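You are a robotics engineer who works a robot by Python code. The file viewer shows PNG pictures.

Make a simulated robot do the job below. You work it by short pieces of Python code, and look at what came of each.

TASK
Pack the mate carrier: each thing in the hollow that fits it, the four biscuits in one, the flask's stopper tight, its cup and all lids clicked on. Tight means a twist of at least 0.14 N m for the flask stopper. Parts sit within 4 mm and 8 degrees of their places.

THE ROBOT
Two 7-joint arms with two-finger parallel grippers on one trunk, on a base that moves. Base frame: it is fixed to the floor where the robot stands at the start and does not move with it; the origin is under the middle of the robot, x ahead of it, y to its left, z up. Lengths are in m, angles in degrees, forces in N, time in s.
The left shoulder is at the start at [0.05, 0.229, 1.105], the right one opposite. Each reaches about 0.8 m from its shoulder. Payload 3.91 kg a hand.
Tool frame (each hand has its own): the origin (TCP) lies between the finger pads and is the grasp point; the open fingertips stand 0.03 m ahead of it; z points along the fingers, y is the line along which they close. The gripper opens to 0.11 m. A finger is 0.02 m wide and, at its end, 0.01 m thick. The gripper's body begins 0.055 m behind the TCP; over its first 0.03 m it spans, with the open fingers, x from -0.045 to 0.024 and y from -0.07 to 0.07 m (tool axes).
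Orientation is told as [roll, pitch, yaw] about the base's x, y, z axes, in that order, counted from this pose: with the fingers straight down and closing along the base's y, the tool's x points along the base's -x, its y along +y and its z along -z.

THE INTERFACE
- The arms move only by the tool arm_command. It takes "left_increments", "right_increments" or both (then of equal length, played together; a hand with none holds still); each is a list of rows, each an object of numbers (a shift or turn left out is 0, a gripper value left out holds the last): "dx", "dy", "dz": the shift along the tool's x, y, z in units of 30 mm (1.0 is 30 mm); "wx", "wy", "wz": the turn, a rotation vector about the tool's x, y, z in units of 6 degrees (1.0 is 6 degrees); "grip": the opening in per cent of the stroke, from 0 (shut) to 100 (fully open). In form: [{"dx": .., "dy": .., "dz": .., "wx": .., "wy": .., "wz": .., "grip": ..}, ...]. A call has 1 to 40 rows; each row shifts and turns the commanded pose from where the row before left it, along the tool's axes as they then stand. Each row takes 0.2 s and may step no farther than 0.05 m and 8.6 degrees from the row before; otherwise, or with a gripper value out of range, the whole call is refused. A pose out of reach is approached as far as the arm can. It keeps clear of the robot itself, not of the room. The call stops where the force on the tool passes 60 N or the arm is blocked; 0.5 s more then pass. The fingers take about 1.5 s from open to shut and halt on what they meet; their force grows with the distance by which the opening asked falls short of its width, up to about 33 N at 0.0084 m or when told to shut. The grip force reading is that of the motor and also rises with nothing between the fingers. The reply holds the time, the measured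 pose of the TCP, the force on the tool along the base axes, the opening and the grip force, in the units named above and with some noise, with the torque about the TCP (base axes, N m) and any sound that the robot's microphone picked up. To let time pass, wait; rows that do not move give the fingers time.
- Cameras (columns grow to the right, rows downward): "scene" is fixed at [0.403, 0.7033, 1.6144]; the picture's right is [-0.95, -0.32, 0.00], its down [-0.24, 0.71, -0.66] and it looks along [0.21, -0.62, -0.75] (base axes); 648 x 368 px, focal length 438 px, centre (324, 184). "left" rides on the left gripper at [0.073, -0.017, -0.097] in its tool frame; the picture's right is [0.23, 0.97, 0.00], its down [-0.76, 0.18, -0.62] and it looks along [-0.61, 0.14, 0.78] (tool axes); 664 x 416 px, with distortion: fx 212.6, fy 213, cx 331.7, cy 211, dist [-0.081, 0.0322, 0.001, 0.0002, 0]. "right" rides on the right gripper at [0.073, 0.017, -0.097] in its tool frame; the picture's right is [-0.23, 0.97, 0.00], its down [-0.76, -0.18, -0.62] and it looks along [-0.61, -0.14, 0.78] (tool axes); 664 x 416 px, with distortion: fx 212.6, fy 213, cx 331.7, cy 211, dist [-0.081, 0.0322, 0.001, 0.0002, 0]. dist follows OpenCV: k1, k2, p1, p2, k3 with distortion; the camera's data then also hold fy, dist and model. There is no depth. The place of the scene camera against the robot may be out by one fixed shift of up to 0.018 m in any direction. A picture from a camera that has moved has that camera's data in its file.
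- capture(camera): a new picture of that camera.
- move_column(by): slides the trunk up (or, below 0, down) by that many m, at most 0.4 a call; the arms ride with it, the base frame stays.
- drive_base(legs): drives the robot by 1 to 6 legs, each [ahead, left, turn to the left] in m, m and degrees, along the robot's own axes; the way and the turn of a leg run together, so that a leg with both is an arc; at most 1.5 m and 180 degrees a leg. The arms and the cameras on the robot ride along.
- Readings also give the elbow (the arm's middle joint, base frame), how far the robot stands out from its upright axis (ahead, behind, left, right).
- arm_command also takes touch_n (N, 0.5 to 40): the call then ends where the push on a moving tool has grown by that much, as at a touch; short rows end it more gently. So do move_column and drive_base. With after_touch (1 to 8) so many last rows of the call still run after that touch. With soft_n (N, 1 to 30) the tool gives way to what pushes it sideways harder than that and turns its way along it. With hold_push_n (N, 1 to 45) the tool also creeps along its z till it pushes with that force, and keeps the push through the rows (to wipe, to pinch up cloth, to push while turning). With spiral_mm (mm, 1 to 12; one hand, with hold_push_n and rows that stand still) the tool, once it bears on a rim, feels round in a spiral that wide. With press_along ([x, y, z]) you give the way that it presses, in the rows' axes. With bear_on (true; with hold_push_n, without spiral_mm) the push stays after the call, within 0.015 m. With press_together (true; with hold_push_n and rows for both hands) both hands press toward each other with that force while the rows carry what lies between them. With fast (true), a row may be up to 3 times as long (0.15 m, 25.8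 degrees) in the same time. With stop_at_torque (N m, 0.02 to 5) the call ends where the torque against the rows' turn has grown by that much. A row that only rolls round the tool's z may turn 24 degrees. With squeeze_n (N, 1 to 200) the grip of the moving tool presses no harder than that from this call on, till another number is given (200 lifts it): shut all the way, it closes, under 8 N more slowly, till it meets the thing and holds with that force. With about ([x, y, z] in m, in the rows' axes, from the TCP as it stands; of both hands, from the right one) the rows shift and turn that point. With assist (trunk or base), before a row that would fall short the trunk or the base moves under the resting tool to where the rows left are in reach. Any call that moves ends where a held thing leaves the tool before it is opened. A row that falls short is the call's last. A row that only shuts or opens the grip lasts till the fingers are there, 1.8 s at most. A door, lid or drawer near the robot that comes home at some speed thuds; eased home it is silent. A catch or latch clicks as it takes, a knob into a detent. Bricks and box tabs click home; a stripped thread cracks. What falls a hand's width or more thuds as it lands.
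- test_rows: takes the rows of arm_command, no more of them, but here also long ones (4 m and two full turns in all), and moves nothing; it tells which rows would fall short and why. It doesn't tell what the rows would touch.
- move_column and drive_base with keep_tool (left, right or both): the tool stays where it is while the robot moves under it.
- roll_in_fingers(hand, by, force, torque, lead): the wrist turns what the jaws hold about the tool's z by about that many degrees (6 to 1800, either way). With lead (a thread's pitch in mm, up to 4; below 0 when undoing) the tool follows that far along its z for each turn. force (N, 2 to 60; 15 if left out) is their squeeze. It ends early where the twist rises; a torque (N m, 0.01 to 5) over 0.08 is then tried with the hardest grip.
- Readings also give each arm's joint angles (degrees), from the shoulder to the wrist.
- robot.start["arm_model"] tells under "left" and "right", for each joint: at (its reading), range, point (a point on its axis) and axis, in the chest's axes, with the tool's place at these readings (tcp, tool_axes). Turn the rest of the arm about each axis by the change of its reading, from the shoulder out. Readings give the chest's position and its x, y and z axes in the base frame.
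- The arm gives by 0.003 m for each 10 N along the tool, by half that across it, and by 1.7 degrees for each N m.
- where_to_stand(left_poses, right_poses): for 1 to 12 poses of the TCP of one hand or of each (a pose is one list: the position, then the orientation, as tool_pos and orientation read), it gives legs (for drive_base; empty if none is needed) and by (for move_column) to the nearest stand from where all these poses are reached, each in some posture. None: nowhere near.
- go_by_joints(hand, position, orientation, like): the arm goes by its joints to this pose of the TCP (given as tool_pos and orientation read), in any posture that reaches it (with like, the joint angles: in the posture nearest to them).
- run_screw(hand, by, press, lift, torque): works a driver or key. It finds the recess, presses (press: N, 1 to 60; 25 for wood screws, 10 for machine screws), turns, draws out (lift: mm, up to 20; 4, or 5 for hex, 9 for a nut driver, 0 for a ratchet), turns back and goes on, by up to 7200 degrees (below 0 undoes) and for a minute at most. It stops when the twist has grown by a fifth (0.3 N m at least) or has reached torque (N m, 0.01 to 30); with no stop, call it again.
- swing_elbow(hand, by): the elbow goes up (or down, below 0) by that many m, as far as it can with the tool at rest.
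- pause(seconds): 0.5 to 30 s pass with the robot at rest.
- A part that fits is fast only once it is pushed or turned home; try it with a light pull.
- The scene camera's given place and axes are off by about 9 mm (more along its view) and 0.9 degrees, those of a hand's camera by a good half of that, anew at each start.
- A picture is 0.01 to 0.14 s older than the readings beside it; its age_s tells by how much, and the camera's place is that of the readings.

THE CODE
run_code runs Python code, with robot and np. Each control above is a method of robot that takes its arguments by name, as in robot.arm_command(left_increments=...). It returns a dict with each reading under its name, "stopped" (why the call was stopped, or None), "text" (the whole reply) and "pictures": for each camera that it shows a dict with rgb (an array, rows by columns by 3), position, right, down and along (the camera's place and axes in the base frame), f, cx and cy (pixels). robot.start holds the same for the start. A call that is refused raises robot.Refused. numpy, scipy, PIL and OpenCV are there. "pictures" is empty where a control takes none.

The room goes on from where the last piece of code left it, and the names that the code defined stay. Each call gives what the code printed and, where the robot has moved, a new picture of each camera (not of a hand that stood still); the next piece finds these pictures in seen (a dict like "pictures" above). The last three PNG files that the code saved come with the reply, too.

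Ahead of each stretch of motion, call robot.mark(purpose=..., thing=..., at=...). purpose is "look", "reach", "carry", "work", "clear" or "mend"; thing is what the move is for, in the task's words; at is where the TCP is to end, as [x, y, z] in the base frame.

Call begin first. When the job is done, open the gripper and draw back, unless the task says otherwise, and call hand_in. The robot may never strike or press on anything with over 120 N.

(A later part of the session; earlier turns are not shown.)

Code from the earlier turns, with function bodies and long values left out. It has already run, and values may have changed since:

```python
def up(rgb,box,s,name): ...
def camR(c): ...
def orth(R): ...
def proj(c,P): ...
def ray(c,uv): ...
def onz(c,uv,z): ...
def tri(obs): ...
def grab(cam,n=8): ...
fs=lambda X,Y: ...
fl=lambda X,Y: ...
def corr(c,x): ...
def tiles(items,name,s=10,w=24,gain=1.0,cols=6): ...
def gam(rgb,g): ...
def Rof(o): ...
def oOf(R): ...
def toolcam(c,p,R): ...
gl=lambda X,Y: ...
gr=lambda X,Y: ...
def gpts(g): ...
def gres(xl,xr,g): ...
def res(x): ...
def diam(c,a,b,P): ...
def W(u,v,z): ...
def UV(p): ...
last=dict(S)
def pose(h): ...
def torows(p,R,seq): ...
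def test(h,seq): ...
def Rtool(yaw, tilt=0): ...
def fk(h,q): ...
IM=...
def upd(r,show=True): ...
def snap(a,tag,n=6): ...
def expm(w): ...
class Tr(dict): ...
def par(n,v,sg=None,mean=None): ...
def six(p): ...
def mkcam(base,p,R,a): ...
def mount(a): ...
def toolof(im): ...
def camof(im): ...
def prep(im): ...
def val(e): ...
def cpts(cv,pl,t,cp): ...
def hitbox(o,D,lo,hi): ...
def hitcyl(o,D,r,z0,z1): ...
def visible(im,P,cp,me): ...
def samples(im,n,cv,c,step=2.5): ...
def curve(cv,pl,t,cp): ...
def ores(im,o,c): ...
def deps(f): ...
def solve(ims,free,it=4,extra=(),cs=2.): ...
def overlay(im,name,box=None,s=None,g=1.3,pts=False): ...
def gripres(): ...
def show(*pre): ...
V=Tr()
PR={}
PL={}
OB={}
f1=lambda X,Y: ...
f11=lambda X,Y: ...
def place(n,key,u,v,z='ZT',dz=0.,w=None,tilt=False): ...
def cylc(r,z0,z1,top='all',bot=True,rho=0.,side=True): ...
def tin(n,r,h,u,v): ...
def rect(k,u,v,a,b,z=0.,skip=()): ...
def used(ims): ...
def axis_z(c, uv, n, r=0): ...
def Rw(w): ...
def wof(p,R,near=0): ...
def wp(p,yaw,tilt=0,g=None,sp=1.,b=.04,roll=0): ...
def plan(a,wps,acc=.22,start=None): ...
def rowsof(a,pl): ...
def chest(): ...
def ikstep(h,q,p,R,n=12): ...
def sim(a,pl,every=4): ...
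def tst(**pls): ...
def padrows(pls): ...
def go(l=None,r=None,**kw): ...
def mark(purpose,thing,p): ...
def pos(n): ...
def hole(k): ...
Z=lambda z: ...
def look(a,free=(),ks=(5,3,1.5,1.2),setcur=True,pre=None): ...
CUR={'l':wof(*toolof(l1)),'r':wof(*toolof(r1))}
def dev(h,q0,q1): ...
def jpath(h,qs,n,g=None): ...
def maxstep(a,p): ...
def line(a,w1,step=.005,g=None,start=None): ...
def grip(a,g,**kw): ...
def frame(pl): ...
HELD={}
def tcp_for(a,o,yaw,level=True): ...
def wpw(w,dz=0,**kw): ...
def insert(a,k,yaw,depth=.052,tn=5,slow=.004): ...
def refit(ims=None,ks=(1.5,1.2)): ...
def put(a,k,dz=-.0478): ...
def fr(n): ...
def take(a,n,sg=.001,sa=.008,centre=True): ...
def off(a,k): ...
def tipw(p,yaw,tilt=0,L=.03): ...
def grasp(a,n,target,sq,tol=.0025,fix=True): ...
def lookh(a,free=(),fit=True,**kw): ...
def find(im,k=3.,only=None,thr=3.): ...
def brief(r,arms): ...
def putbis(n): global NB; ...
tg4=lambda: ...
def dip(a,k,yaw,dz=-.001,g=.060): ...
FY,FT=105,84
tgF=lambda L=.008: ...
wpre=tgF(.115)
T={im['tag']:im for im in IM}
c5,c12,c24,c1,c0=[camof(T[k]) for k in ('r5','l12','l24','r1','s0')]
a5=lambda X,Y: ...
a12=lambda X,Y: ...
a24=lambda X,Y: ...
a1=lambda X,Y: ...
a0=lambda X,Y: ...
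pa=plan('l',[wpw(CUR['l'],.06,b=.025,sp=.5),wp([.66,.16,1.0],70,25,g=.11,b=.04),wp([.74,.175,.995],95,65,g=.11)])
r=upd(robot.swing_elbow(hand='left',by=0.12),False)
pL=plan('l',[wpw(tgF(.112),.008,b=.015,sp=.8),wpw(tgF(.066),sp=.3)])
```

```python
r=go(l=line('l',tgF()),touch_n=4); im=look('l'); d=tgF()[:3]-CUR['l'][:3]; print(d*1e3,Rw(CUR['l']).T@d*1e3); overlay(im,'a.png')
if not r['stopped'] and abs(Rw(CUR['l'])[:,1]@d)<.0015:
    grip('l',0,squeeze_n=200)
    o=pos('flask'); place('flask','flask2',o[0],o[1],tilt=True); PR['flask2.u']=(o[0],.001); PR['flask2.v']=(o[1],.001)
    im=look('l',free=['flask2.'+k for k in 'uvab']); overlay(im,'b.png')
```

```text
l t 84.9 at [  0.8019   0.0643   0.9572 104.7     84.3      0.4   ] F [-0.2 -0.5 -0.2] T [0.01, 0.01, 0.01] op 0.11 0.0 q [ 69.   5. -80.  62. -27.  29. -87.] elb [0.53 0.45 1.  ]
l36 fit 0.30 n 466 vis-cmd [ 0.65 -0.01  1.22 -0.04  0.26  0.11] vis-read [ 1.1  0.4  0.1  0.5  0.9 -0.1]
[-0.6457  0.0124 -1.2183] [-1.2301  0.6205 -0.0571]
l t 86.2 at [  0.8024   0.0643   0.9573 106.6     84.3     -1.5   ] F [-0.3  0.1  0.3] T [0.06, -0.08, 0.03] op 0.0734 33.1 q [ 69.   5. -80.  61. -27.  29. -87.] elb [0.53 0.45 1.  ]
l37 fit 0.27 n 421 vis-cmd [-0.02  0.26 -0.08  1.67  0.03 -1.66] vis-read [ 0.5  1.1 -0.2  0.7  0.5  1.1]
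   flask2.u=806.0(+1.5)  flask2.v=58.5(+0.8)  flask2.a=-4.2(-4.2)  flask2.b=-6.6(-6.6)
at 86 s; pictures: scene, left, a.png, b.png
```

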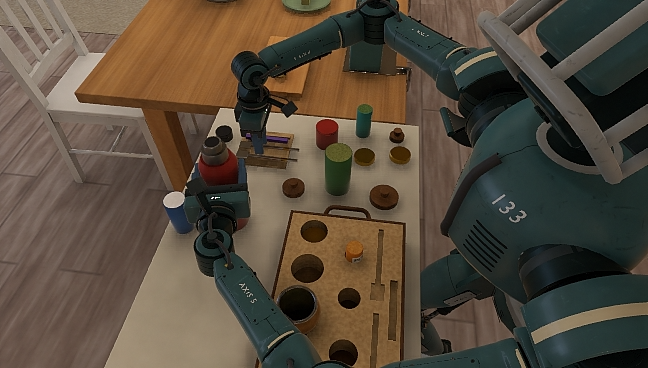

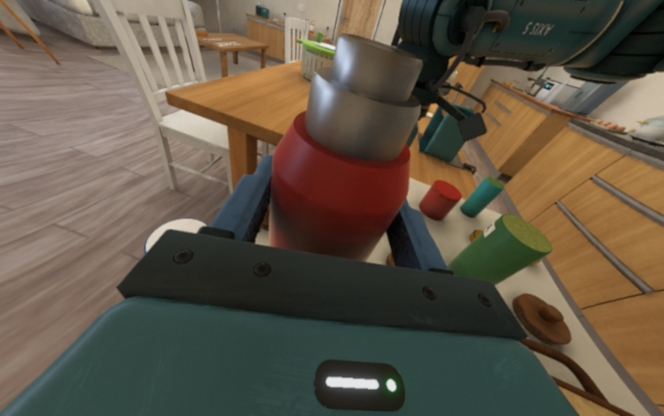

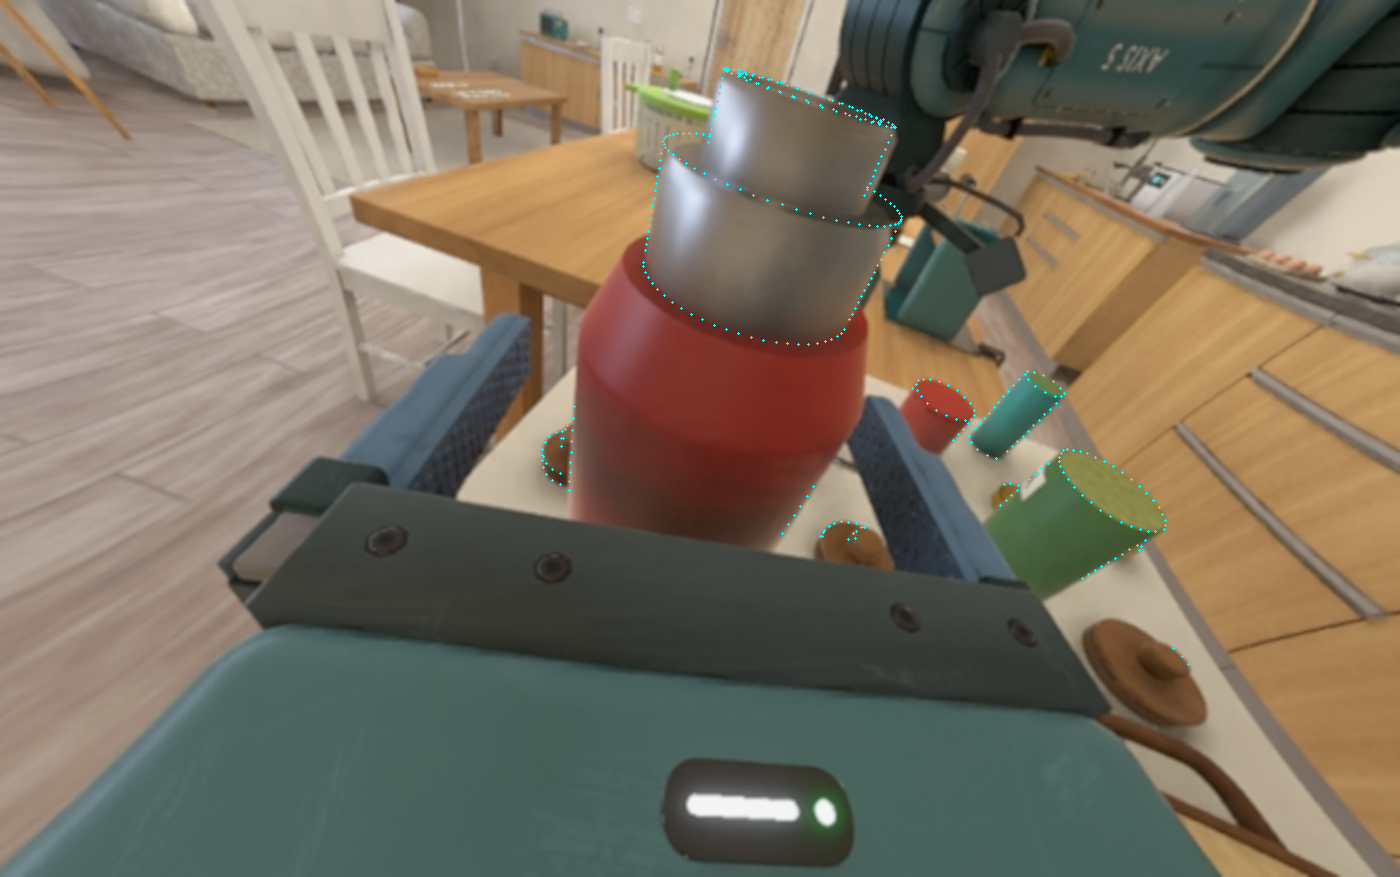

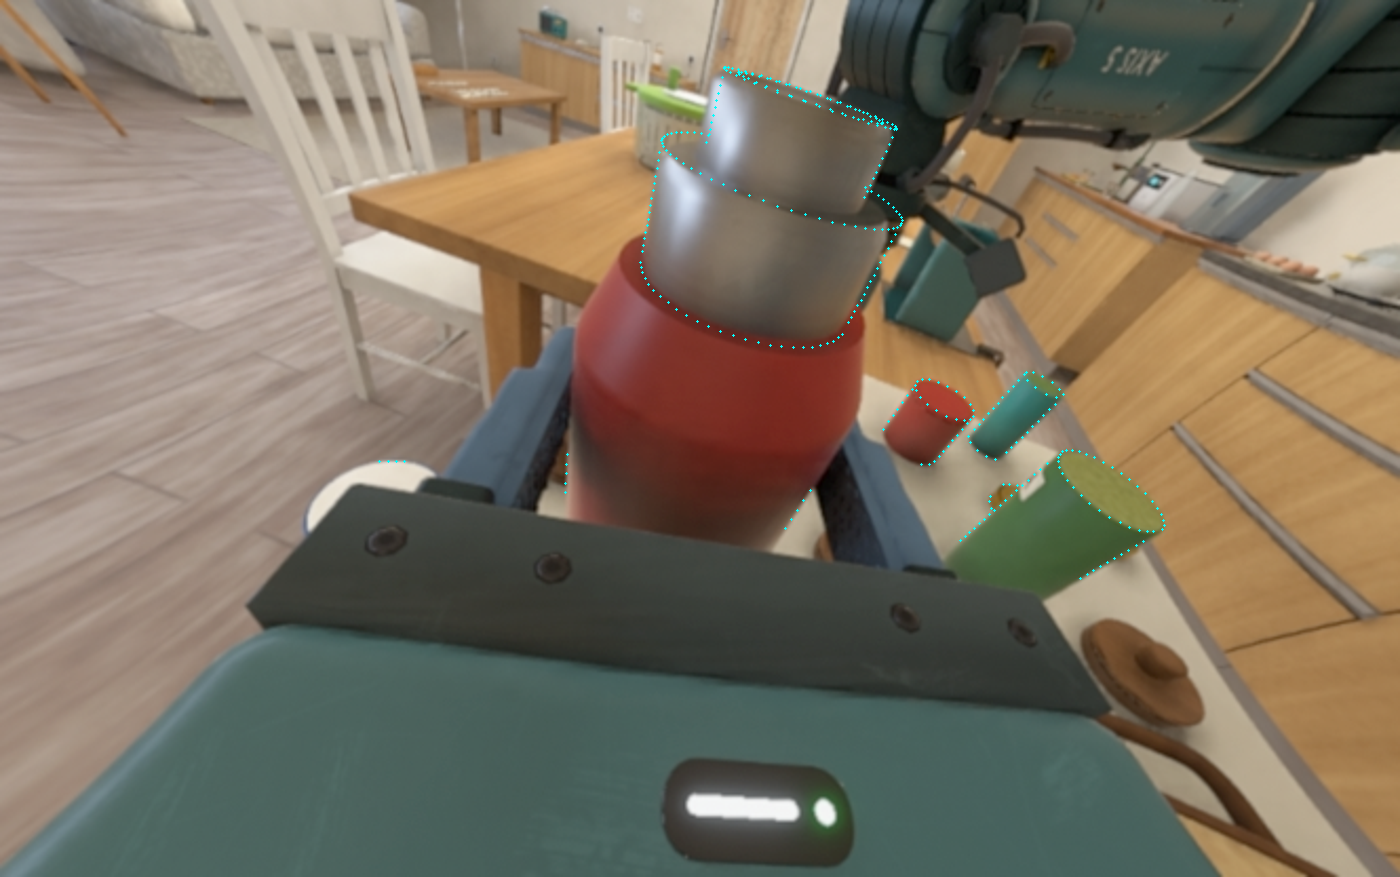

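```python
IM[-1]['bad']=True
_curve=curve
def curve(cv,pl,t,cp):
    if cv[0]=='t':
        o,R=frame(pl); e=R.T@(cp-o); x0,x1,r=val(cv[1]),val(cv[2]),val(cv[3])
        a=np.arctan2(e[2],e[1])+cv[4]*np.arccos(r/np.hypot(e[1],e[2])); t=.04+.92*t
        return o+np.stack([x0+(x1-x0)*t,0*t+r*np.cos(a),0*t+r*np.sin(a)],1)@R.T
    if cv[0]=='r':
        o,R=frame(pl); e=R.T@(cp-o); x0,r=val(cv[1]),val(cv[2]); a=np.arctan2(e[2],e[1])+(t-.5)*1.8
        if cv[3] and e[0]<x0: a=a+np.pi
        return o+np.stack([x0+0*t,r*np.cos(a),r*np.sin(a)],1)@R.T
    return _curve(cv,pl,t,cp)
for k,v in {'st.x0':-.1225,'st.r':.0035,'st.b0':-.098,'st.b1':-.083,'st.hL':.029,'st.hw':.011,'st.hh':.003,'br.a':.055,'br.b':.005,'br.h':.0105,'rl.a':.055,'rl.b':.0035,'rl.h':.008,'bd.h':.006}.items(): par(k,v,.002)
N_=lambda k:[(-1,k)]
def boxtop(x0,x1,y,z): return [('l',(x0,y,z),(x1,y,z)),('l',(x0,N_(y),z),(x1,N_(y),z)),('l',(x0,N_(y),z),(x0,y,z)),('l',(x1,N_(y),z),(x1,y,z))]
for n,(u,v,z) in dict(st1=(.8115,-.1205,.0178),st2=(.8145,-.1645,.0098)).items():
    OB[n]=dict(curves=[('t','st.x0',0.,'st.r',1),('t','st.x0',0.,'st.r',-1),('r','st.x0','st.r',1),('r','st.b0','st.r',0),('r','st.b1','st.r',0)]+boxtop(0.,'st.hL','st.hw','st.hh'),solid=[('b',(-.12,-.0022,-.002),(0.,.0022,.002))])
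    place(n,n,u,v,'ZT',par(n+'.dz',z,.001),w=-.015); PL[n]['a']=par(n+'.a',0,.05)
OB['br']=dict(curves=boxtop(N_('br.a'),'br.a','br.b','br.h'),solid=[]); place('br','br',.780,-.1925,'ZT','bd.h',w=-.05)
OB['rl']=dict(curves=boxtop(N_('rl.a'),'rl.a','rl.b','rl.h'),solid=[]); place('rl','rl',.7765,-.205,'ZT','bd.h',w=0.)
new=['st1','st2','br','rl']
for im in IM:
    for n in new: im['pl'][n]=PL[n]
T={im['tag']:im for im in IM}
ims=[T[k] for k in ('s0','r0','l1','r1','r5','l12','l24','l27','l34','l35')]
frs=[k for k in V if k.split('.')[0] in ('st','st1','st2','br','rl','bd')]
for k in (2.5,1.5,1.2):
    for im in ims: find(im,k)
    print(solve(ims,frs+['r5.d%d'%i for i in range(6)],3))
show('st.','st1','st2','br','rl','bd','r5','g8')
print('contact',toolof(T['l26'])[0][2]-V['ZC']); print(CUR['r'],wof(*toolof(T['r5'])))
overlay(T['r5'],'a.png',(180,15,400,250));overlay(T['l24'],'b.png',(0,130,190,260));overlay(T['r1'],'c.png',(150,125,250,215))
```

```text
0.16912570592771373
0.1574680246396819
0.15084304298473128
st.x0=-125.0(0.2)  st.r=3.5(0.0)  st.b0=-99.8(0.2)  st.b1=-84.5(0.2)  st.hL=27.6(0.2)  st.hw=11.5(0.1)  st.hh=0.6(0.1)
st1.dz=19.8(0.1)  st1.u=812.7(0.2)  st1.v=-121.3(0.1)  st1.w=-20.7(0.7)  st1.a=-98.9(13.1)
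st2.dz=10.9(0.1)  st2.u=816.5(0.2)  st2.v=-164.7(0.1)  st2.w=-6.2(1.1)  st2.a=-7.3(15.5)
br.a=56.1(0.3)  br.b=5.4(0.0)  br.h=10.9(1.2)  br.u=780.9(0.3)  br.v=-191.0(0.1)  br.w=-19.1(1.7)
rl.a=55.0(2.0)  rl.b=4.1(0.0)  rl.h=8.4(1.2)  rl.u=776.5(2.0)  rl.v=-204.8(0.1)  rl.w=0.2(1.5)
bd.h=6.9(1.2)
r5.d0=0.0(0.1)  r5.d1=1.5(0.1)  r5.d2=1.5(0.1)  r5.d3=-0.3(0.7)  r5.d4=1.2(0.7)  r5.d5=0.1(0.2)
g8=29.0(0.7)
contact 0.03205892165449542
[ 0.776  -0.1259  0.8754  0.2015  0.066   0.1244] [ 0.776  -0.1258  0.8752  0.2052  0.0969  0.0632]
at 86 s; pictures: a.png, b.png, c.png
```

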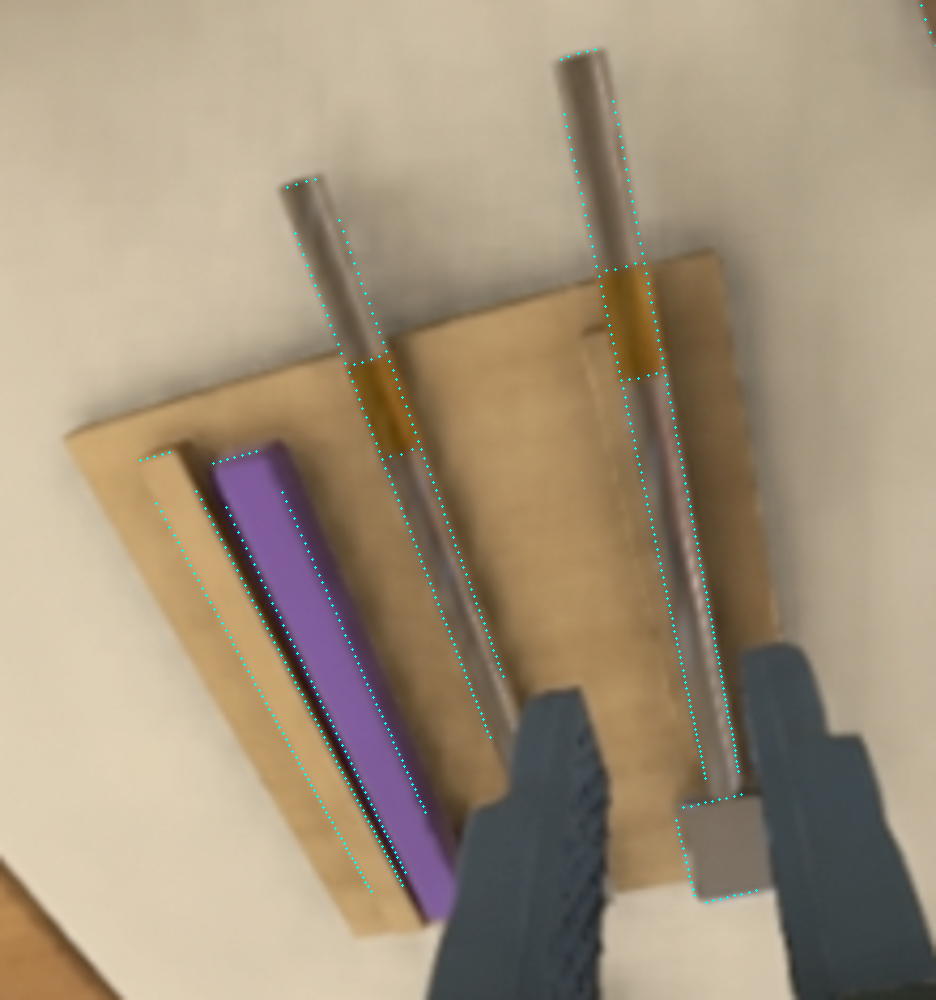

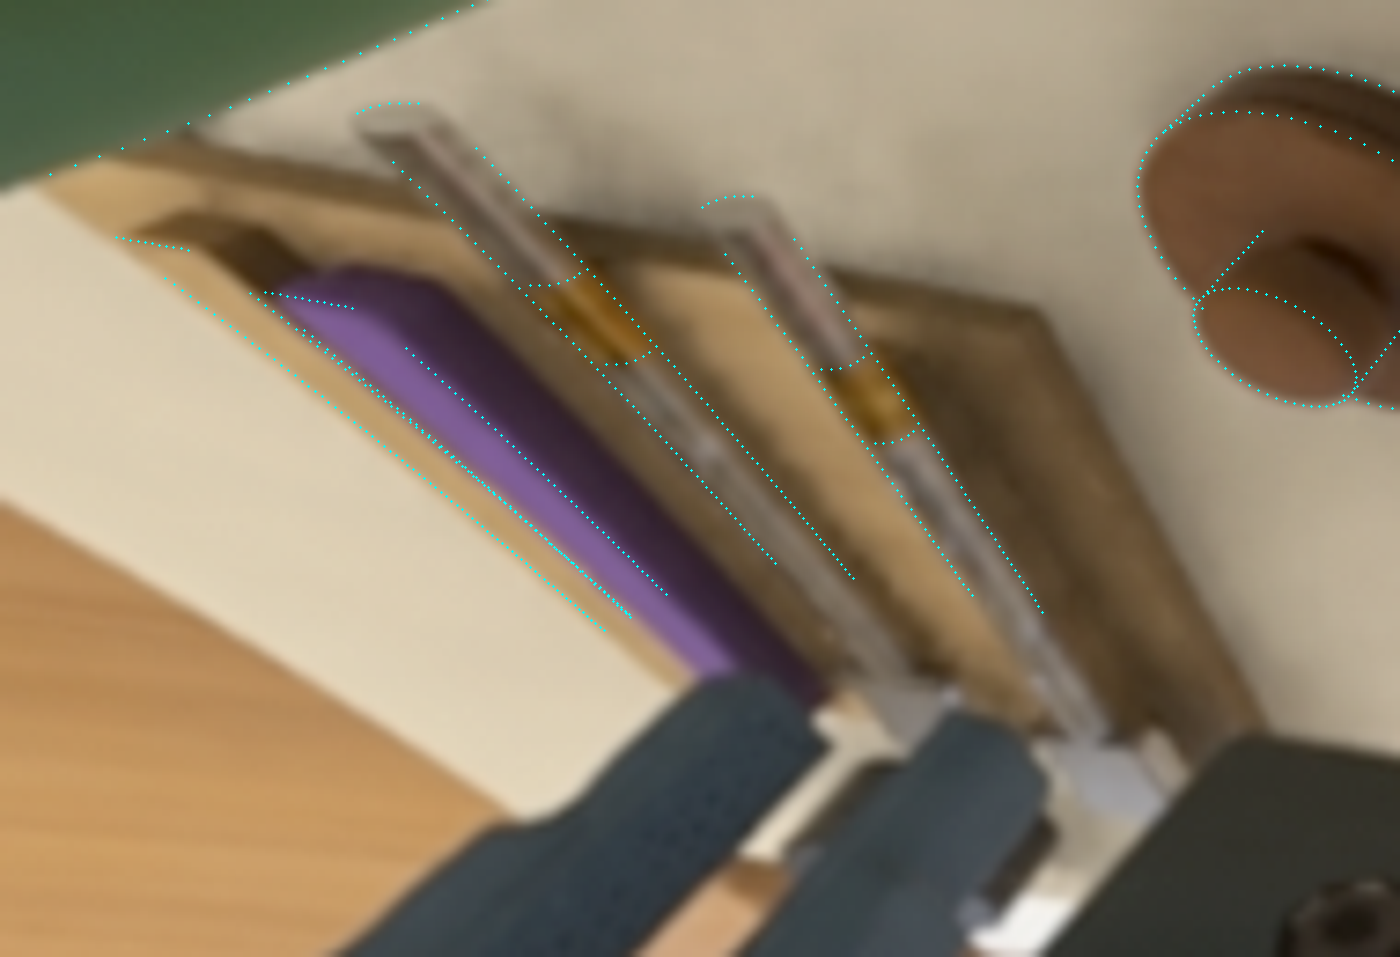

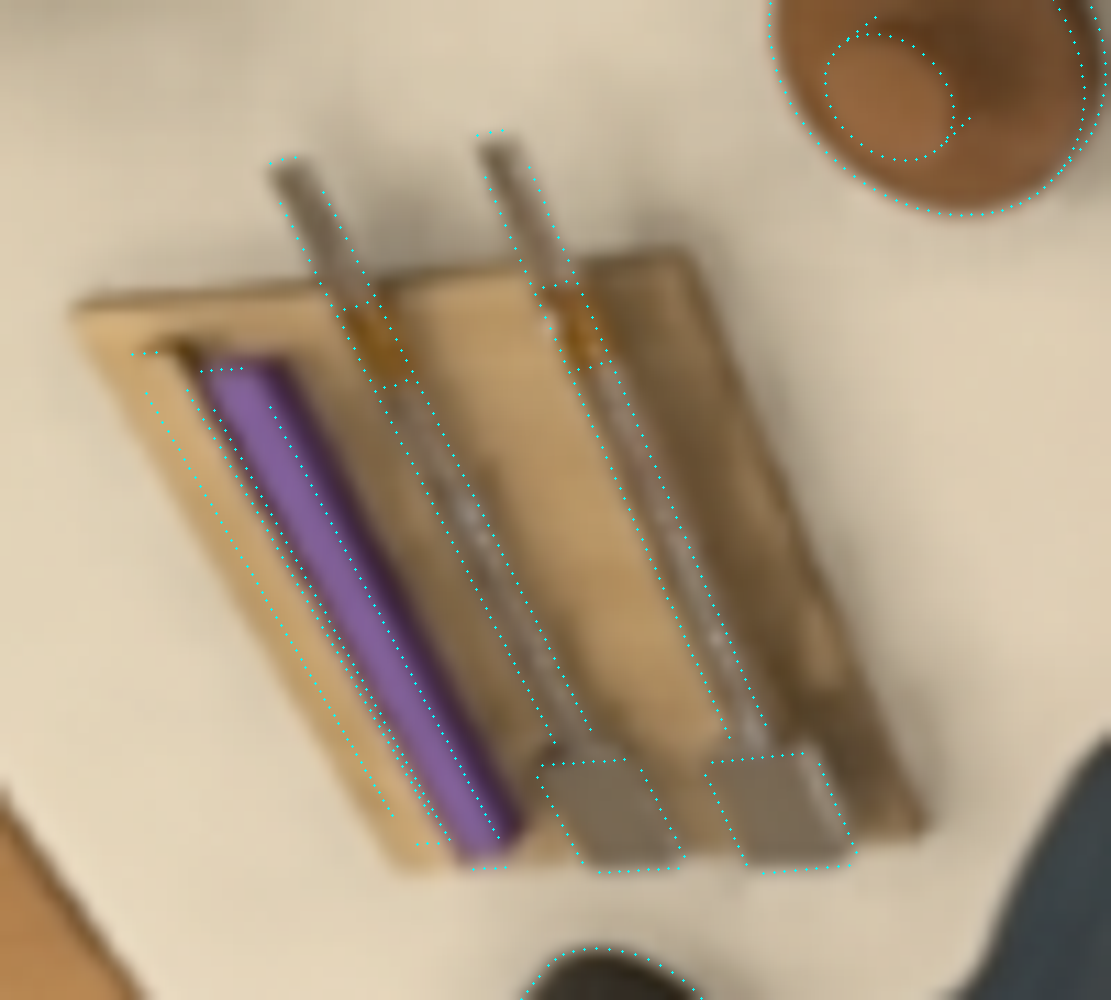

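```python
LT=.0308
def tgS(n,x=-.038,dz=-.003):
    o,R=frame(PL[n]); return tipw(o+R[:,0]*x+Z(dz),np.degrees(V[PL[n]['w']]),0,LT)
w=tgS('st1',dz=-.0033); print(w)
p=line('r',w+np.r_[0,0,.016,0,0,0]); p+=line('r',w,.004,start=p[-1][0])
mark('reach','straw',w); r=go(r=p,touch_n=4); im=look('r'); print((tgS('st1',dz=-.0033)-CUR['r'])*1e3); overlay(im,'a.png')
```

```text
[ 0.7747 -0.1205  0.8474 -1.1838  0.      0.    ]
r t 88.0 at [ 0.7749 -0.1206  0.8461 -1.2     0.     -0.1   ] F [0.1 0.1 0.2] T [0.01, -0.03, 0.03] op 0.0243 0.0 q [  85.   61.  -97.   89.  -92.   79. -141.] elb [ 0.53 -0.28  1.1 ]
r38 fit 0.29 n 575 vis-cmd [ 0.36  0.2   0.01  0.08  0.17 -0.09] vis-read [-0.1  1.   1.4  0.1  2.9  0.9]
[  -0.3629   -0.2039   -0.0055  -83.5371 -165.7813   92.1813]
at 88 s; pictures: scene, right, a.png
```

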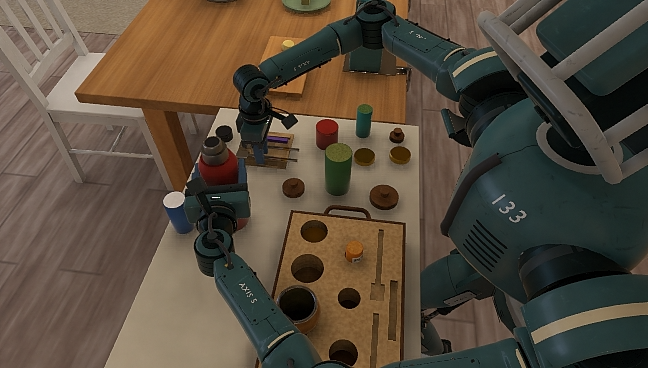

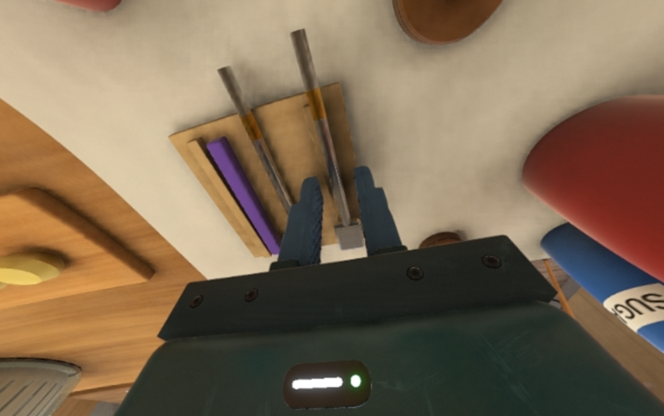

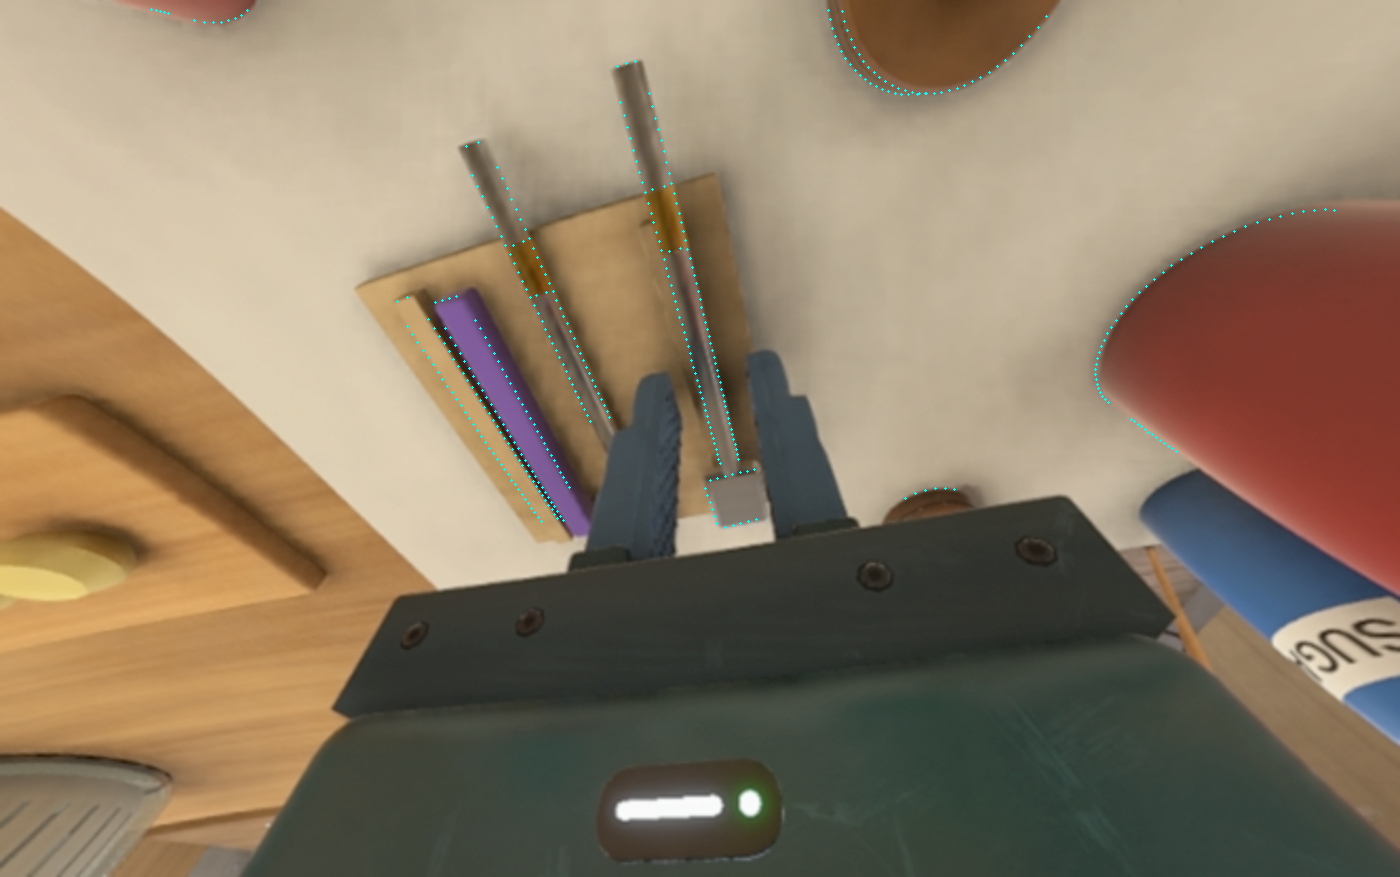

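```python
refit(); show('st.','st1','st2','br','rl','bd','Z','r.m','g8'); d=(tgS('st1',dz=0)-CUR['r'])[:3]; print('axis above tips',d*1e3)
if .0018<d[2]<.004:
    grip('r',0,squeeze_n=20); take('r','st1'); im=lookh('r'); overlay(im,'a.png',(240,15,440,270))
```

```text
l shift [0. 0. 0. 0. 0. 0.]
r shift [ 0.02 -0.08 -0.07  0.04 -0.06  0.07]
refit 0.13552871007076592
st.x0=-125.9(0.2)  st.r=3.5(0.0)  st.b0=-100.5(0.2)  st.b1=-85.2(0.2)  st.hL=27.4(0.1)  st.hw=11.5(0.1)  st.hh=0.2(0.1)
st1.dz=19.8(0.1)  st1.u=813.2(0.4)  st1.v=-121.4(0.3)  st1.w=-20.1(0.7)  st1.a=-127.6(9.1)
st2.dz=11.1(0.1)  st2.u=816.8(0.4)  st2.v=-164.5(0.4)  st2.w=-4.2(1.0)  st2.a=-21.5(14.3)
br.a=55.5(0.3)  br.b=5.3(0.0)  br.h=10.9(1.2)  br.u=780.1(0.5)  br.v=-191.1(0.4)  br.w=-19.4(1.3)
rl.a=55.0(2.0)  rl.b=4.1(0.0)  rl.h=8.4(1.2)  rl.u=776.2(2.0)  rl.v=-205.0(0.4)  rl.w=0.3(1.2)
bd.h=6.9(1.2)
ZT=800.3(0.5)  ZC=857.4(0.5)
r.m0=-3.8(0.2)  r.m1=-1.2(0.3)  r.m2=-3.8(0.4)  r.m3=0.2(0.9)  r.m4=-3.0(0.8)  r.m5=3.0(0.7)
g8=29.2(0.5)
axis above tips [ 0.1814 -0.2575  3.4626]
r t 89.2 at [ 0.7749 -0.1205  0.846  -1.2     0.     -0.1   ] F [-0.  -0.2 -0. ] T [0.01, 0.02, -0.01] op 0.0068 18.4 q [  85.   61.  -97.   89.  -92.   79. -141.] elb [ 0.53 -0.28  1.1 ]
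r39 fit 0.21 n 546 vis-cmd [-0.14  0.23 -0.21  0.   -0.02  0.04] vis-read [-0.1  1.   1.2 -1.7  1.5  1.5]
   st1H39.u=38.3(+0.1)  st1H39.v=0.1(+0.8)  st1H39.z=-27.2(+0.0)  st1H39.a=-127.5(+0.1)  st1H39.b=8.4(+8.4)  st1H39.w=-10.1(+9.9)
   held at [ 0.8132 -0.1201  0.8199] tilt deg [0.46 7.33]
at 89 s; pictures: scene, right, a.png
```

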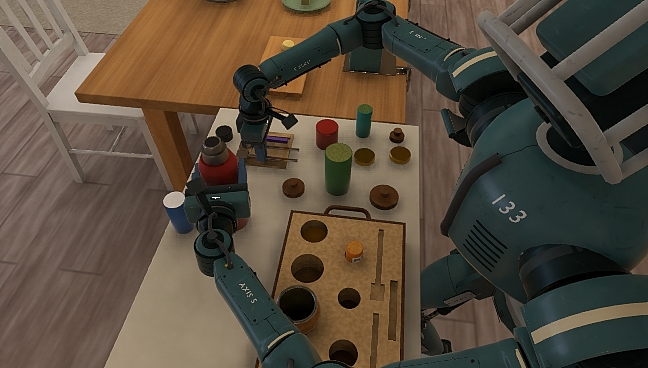

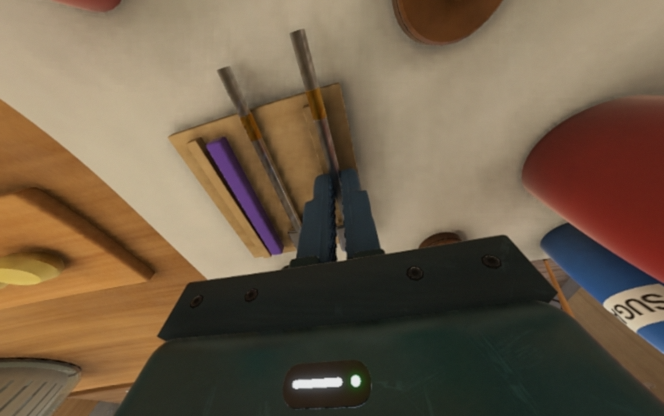

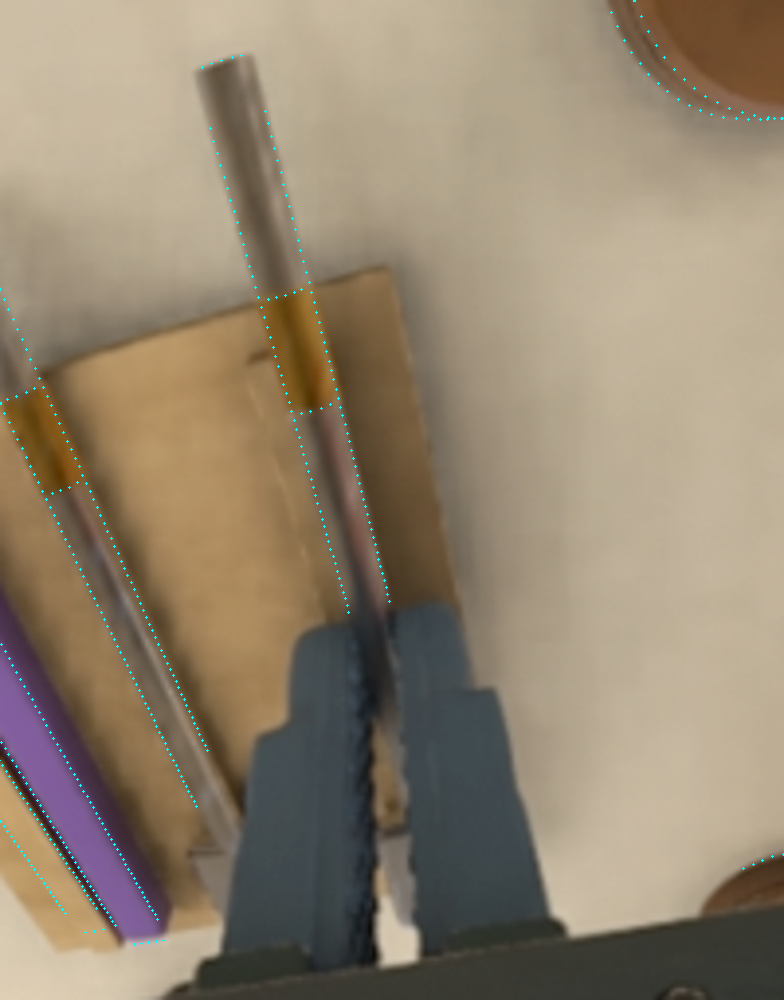

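```python
def slot(k):
    o,R=frame(PL['car'])
    if k=='sb': return o+R@np.array([V['sb.u'],V['sb.v'],0])
    mid=V[k+'.v']+(V['sl.hL']-V['sl.L'])/2
    return o+R@np.array([V[k+'.u'],mid-(V['st.x0']+V['st.hL'])/2,0])
def tcp_slot(a,k,dz):
    n,pl=HELD[a]; yaw=wof(Z(0),pl['Rg'])[3]+90+np.degrees(V['car.w']-V[pl['w']])
    return tcp_for(a,slot(k)+Z(dz),yaw,level=False)
w=tcp_slot('r','sl1',.011); print(w)
p=plan('r',[wpw(CUR['r'],.015,b=0,sp=.2),wp([.755,-.115,.98],0,b=.05,sp=.7),wp([.63,-.06,.99],30,b=.06),wp([.52,.12,.965],80,b=.04),wpw(w,.04,b=.02,sp=.6),wpw(w,sp=.25)])
sim('r',p)
if tst(r=p):
    mark('carry','straw',w[:3]-Z(.007)); go(r=p); im=lookh('r'); off('r',slot('sl1')); overlay(im,'a.png')
```

```text
[ 0.4805  0.1711  0.8956 89.3578  0.1063 -0.0211]
r 3 [ 0.769 -0.119  0.895 -0.76   0.061  0.013] q [  90.   63.  -95.   92.  -90.   86. -140.] elbow [ 0.53 -0.29  1.11] err 0.000
r 7 [ 0.709 -0.095  0.984 11.057  0.     0.   ] q [ 100.   68.  -90.  107.  -84.   97. -141.] elbow [ 0.5  -0.31  1.13] err 0.000
r 11 [ 0.605 -0.019  0.984 41.34   0.     0.   ] q [ 101.   65.  -88.  130.  -79.   96. -146.] elbow [ 0.51 -0.3   1.14] err 0.000
r 15 [ 0.54   0.087  0.97  70.852  0.    -0.   ] q [  99.   43.  -87.  136.  -79.   91. -147.] elbow [ 0.59 -0.21  1.15] err 0.000
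r 19 [ 0.488  0.161  0.941 87.501  0.085 -0.017] q [  96.   22.  -90.  134.  -84.   88. -146.] elbow [ 0.63 -0.1   1.14] err 0.000
r 23 [ 0.481  0.171  0.901 89.358  0.106 -0.021] q [  92.   19.  -96.  133.  -92.   85. -145.] elbow [ 0.63 -0.09  1.12] err 0.000
r 24 [ 0.481  0.171  0.896 89.358  0.106 -0.021] q [  91.   19.  -97.  133.  -93.   85. -145.] elbow [ 0.63 -0.09  1.11] err 0.000
test: [25] every row is in reach
r t 94.7 at [ 0.4788  0.1701  0.8964 89.4    -0.2     0.1   ] F [-0.6  1.4  0.5] T [0.01, 0.02, -0.01] op 0.0068 18.7 q [  91.   19.  -96.  134.  -94.   85. -145.] elb [ 0.63 -0.09  1.11]
r40 fit 0.14 n 637 vis-cmd [ 0.21 -1.13 -0.09 -0.03 -0.42  0.02] vis-read [ 1.   0.  -0.2  1.9  3.2 -1.2]
   st1H39.u=38.2(+0.1)  st1H39.v=-1.3(-0.6)  st1H39.z=-27.3(-0.0)  st1H39.a=-127.6(+0.0)  st1H39.b=-1.1(-1.1)  st1H39.w=-36.1(-16.0)
   held at [0.4818 0.2084 0.8685] tilt deg [-7.32 -0.52]
   off mm [ 1.64 -0.97 11.15]
at 95 s; pictures: scene, right, a.png
```

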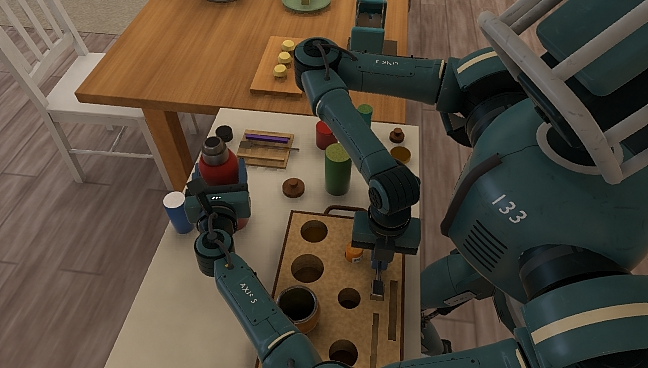

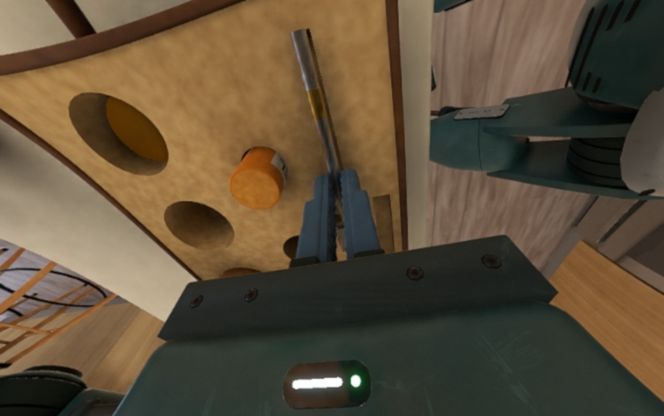

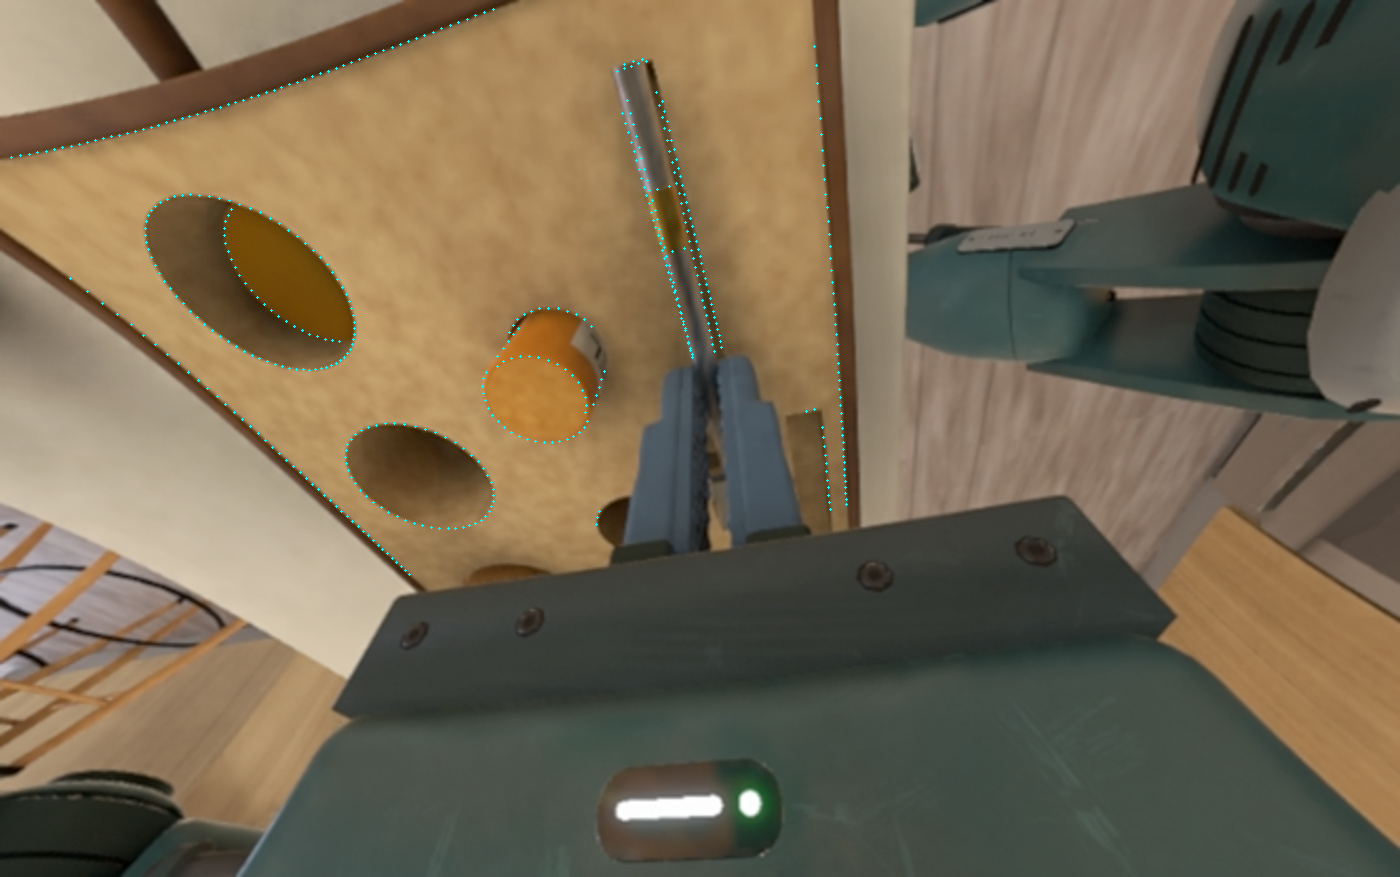

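```python
V['st1H39.v']=-.0009; V['st1H39.w']=-.024; V['st1H39.b']=0
im=IM[-1]; overlay(im,'a.png',(260,15,380,190)); up(gam(im['c']['rgb'],1.3),(260,15,380,190),5.7,'b.png')
s=snap('s','s%d'%len(IM)); prep(s); s['bad']=True; s['pl']['st1']=im['pl']['st1']; overlay(s,'c.png',(345,260,410,320)); IM.pop()
```

```text
at 95 s; pictures: a.png, b.png, c.png
```

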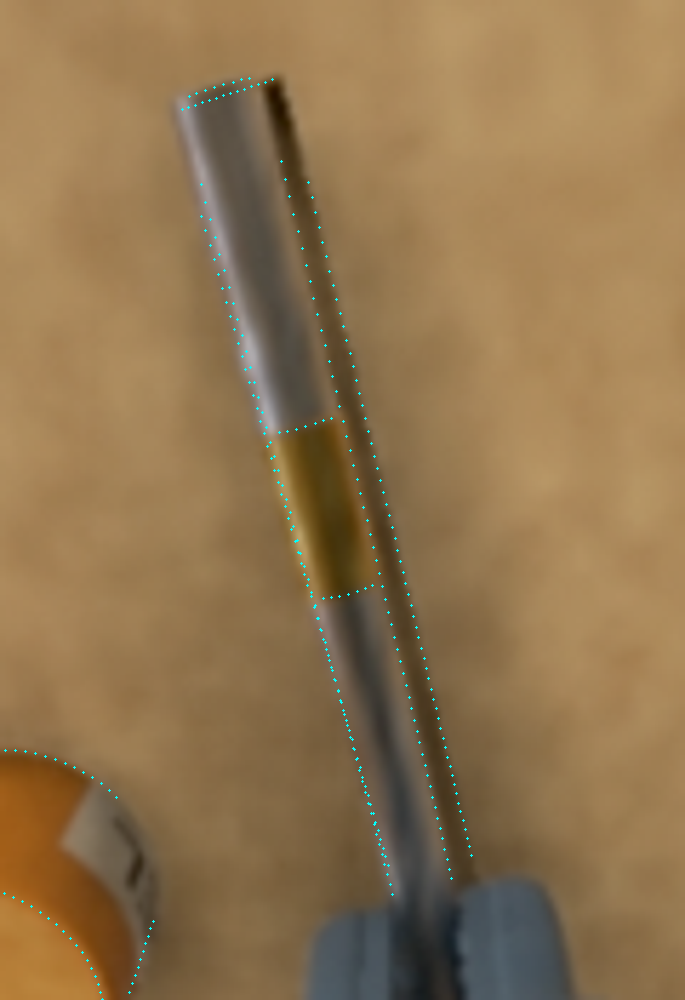

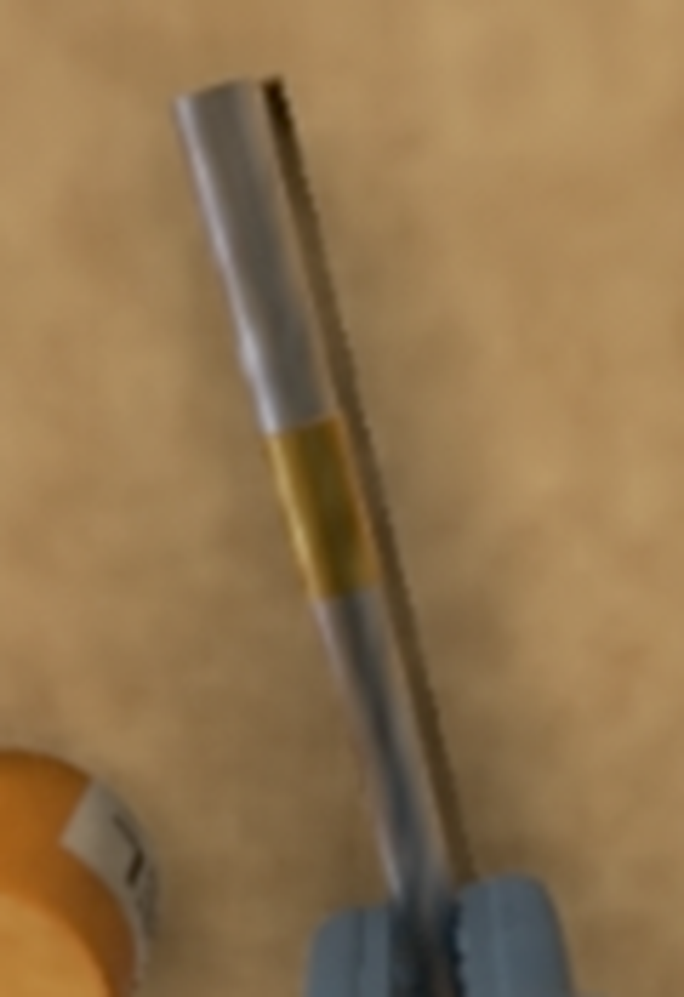

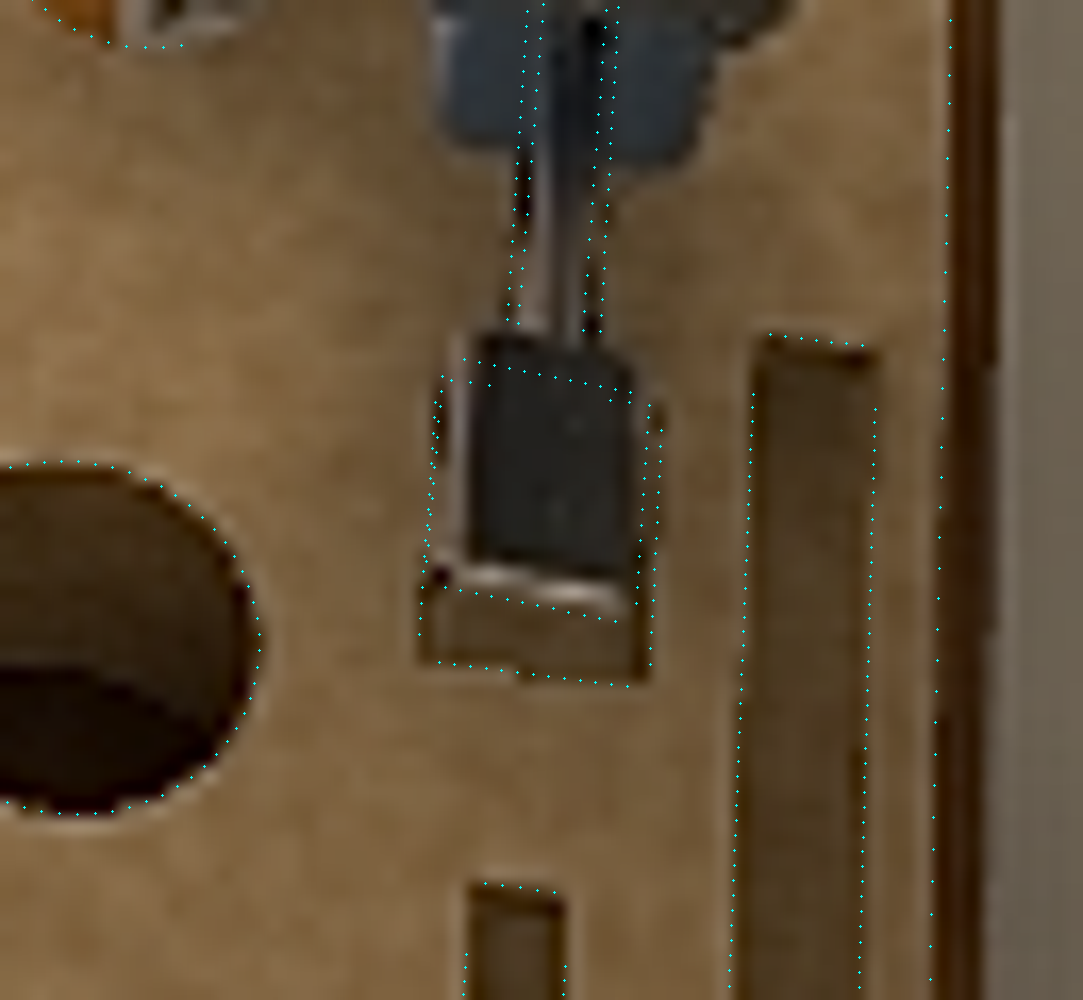

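```python
def lay(a,k,dz,g=.018):
    n,pl=HELD[a]
    r=go(**{a:line(a,tcp_slot(a,k,dz),.002)},touch_n=3); im=lookh(a,fit=False); d=off(a,slot(k)); R=frame(im['pl'][n])[1]
    ang=np.degrees(np.arctan2(R[1,0],R[0,0])-V['car.w'])-90; print('   angle',ang); overlay(im,'a.png',(240,15,440,270))
    if max(abs(d[:2]))>.0009 or abs(ang)>.6: print('NOT RELEASED'); return False
    mark('clear','brush' if n=='br' else 'straw',CUR[a]); grip(a,g); HELD.pop(a); o=slot(k); key=n+'C'
    place(n,key,o[0],o[1],'ZC',par(key+'.dz',-.003 if n!='br' else -.007,.003),w=np.pi/2+V['car.w']); PR[key+'.u']=(o[0],.001); PR[key+'.v']=(o[1],.001); PR[key+'.w']=(V[key+'.w'],.01)
    im=look(a,free=[key+'.'+q for q in ('u','v','dz','w')]); up(gam(im['c']['rgb'],1.3),(240,15,440,270),4,'b.png')
    s=grab('scene',4); up(gam(s['rgb'],1.3),(340,220,420,368),7,'c.png'); return True
IM[-1]['bad']=True
ok=lay('r','sl1',.0043)
```

```text
r t 95.8 at [ 0.4794  0.1712  0.8899 90.2     0.4     0.2   ] F [-1.2  0.3  0.3] T [0.01, -0.02, 0.0] op 0.0068 18.3 q [  91.   18.  -98.  133.  -94.   85. -146.] elb [ 0.63 -0.08  1.11]
r41 fit 0.16 n 564 vis-cmd [0.44 0.46 0.01 0.01 0.12 0.07] vis-read [ 1.  -0.   0.1  2.3  2.6 -1.5]
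   held at [0.4806 0.2098 0.8616] tilt deg [-7.36 -0.04]
   off mm [0.47 0.41 4.23]
   angle 0.01768180360893723
r t 96.4 at [ 0.4791  0.1712  0.89   90.2     0.4     0.2   ] F [-0.3  0.1  0. ] T [-0.01, 0.0, -0.01] op 0.0177 0.1 q [  91.   18.  -98.  133.  -95.   85. -145.] elb [ 0.63 -0.08  1.11]
r42 fit 0.14 n 772 vis-cmd [-0.47 -0.09 -0.08  0.01  0.01  0.1 ] vis-read [ 0.8 -0.1 -0.1  2.1  1.1 -1.2]
   st1C.u=480.7(+0.5)  st1C.v=209.5(+0.1)  st1C.dz=-1.1(+1.9)  st1C.w=1567.3(-0.6)
at 96 s; pictures: scene, right, a.png, b.png, c.png
```

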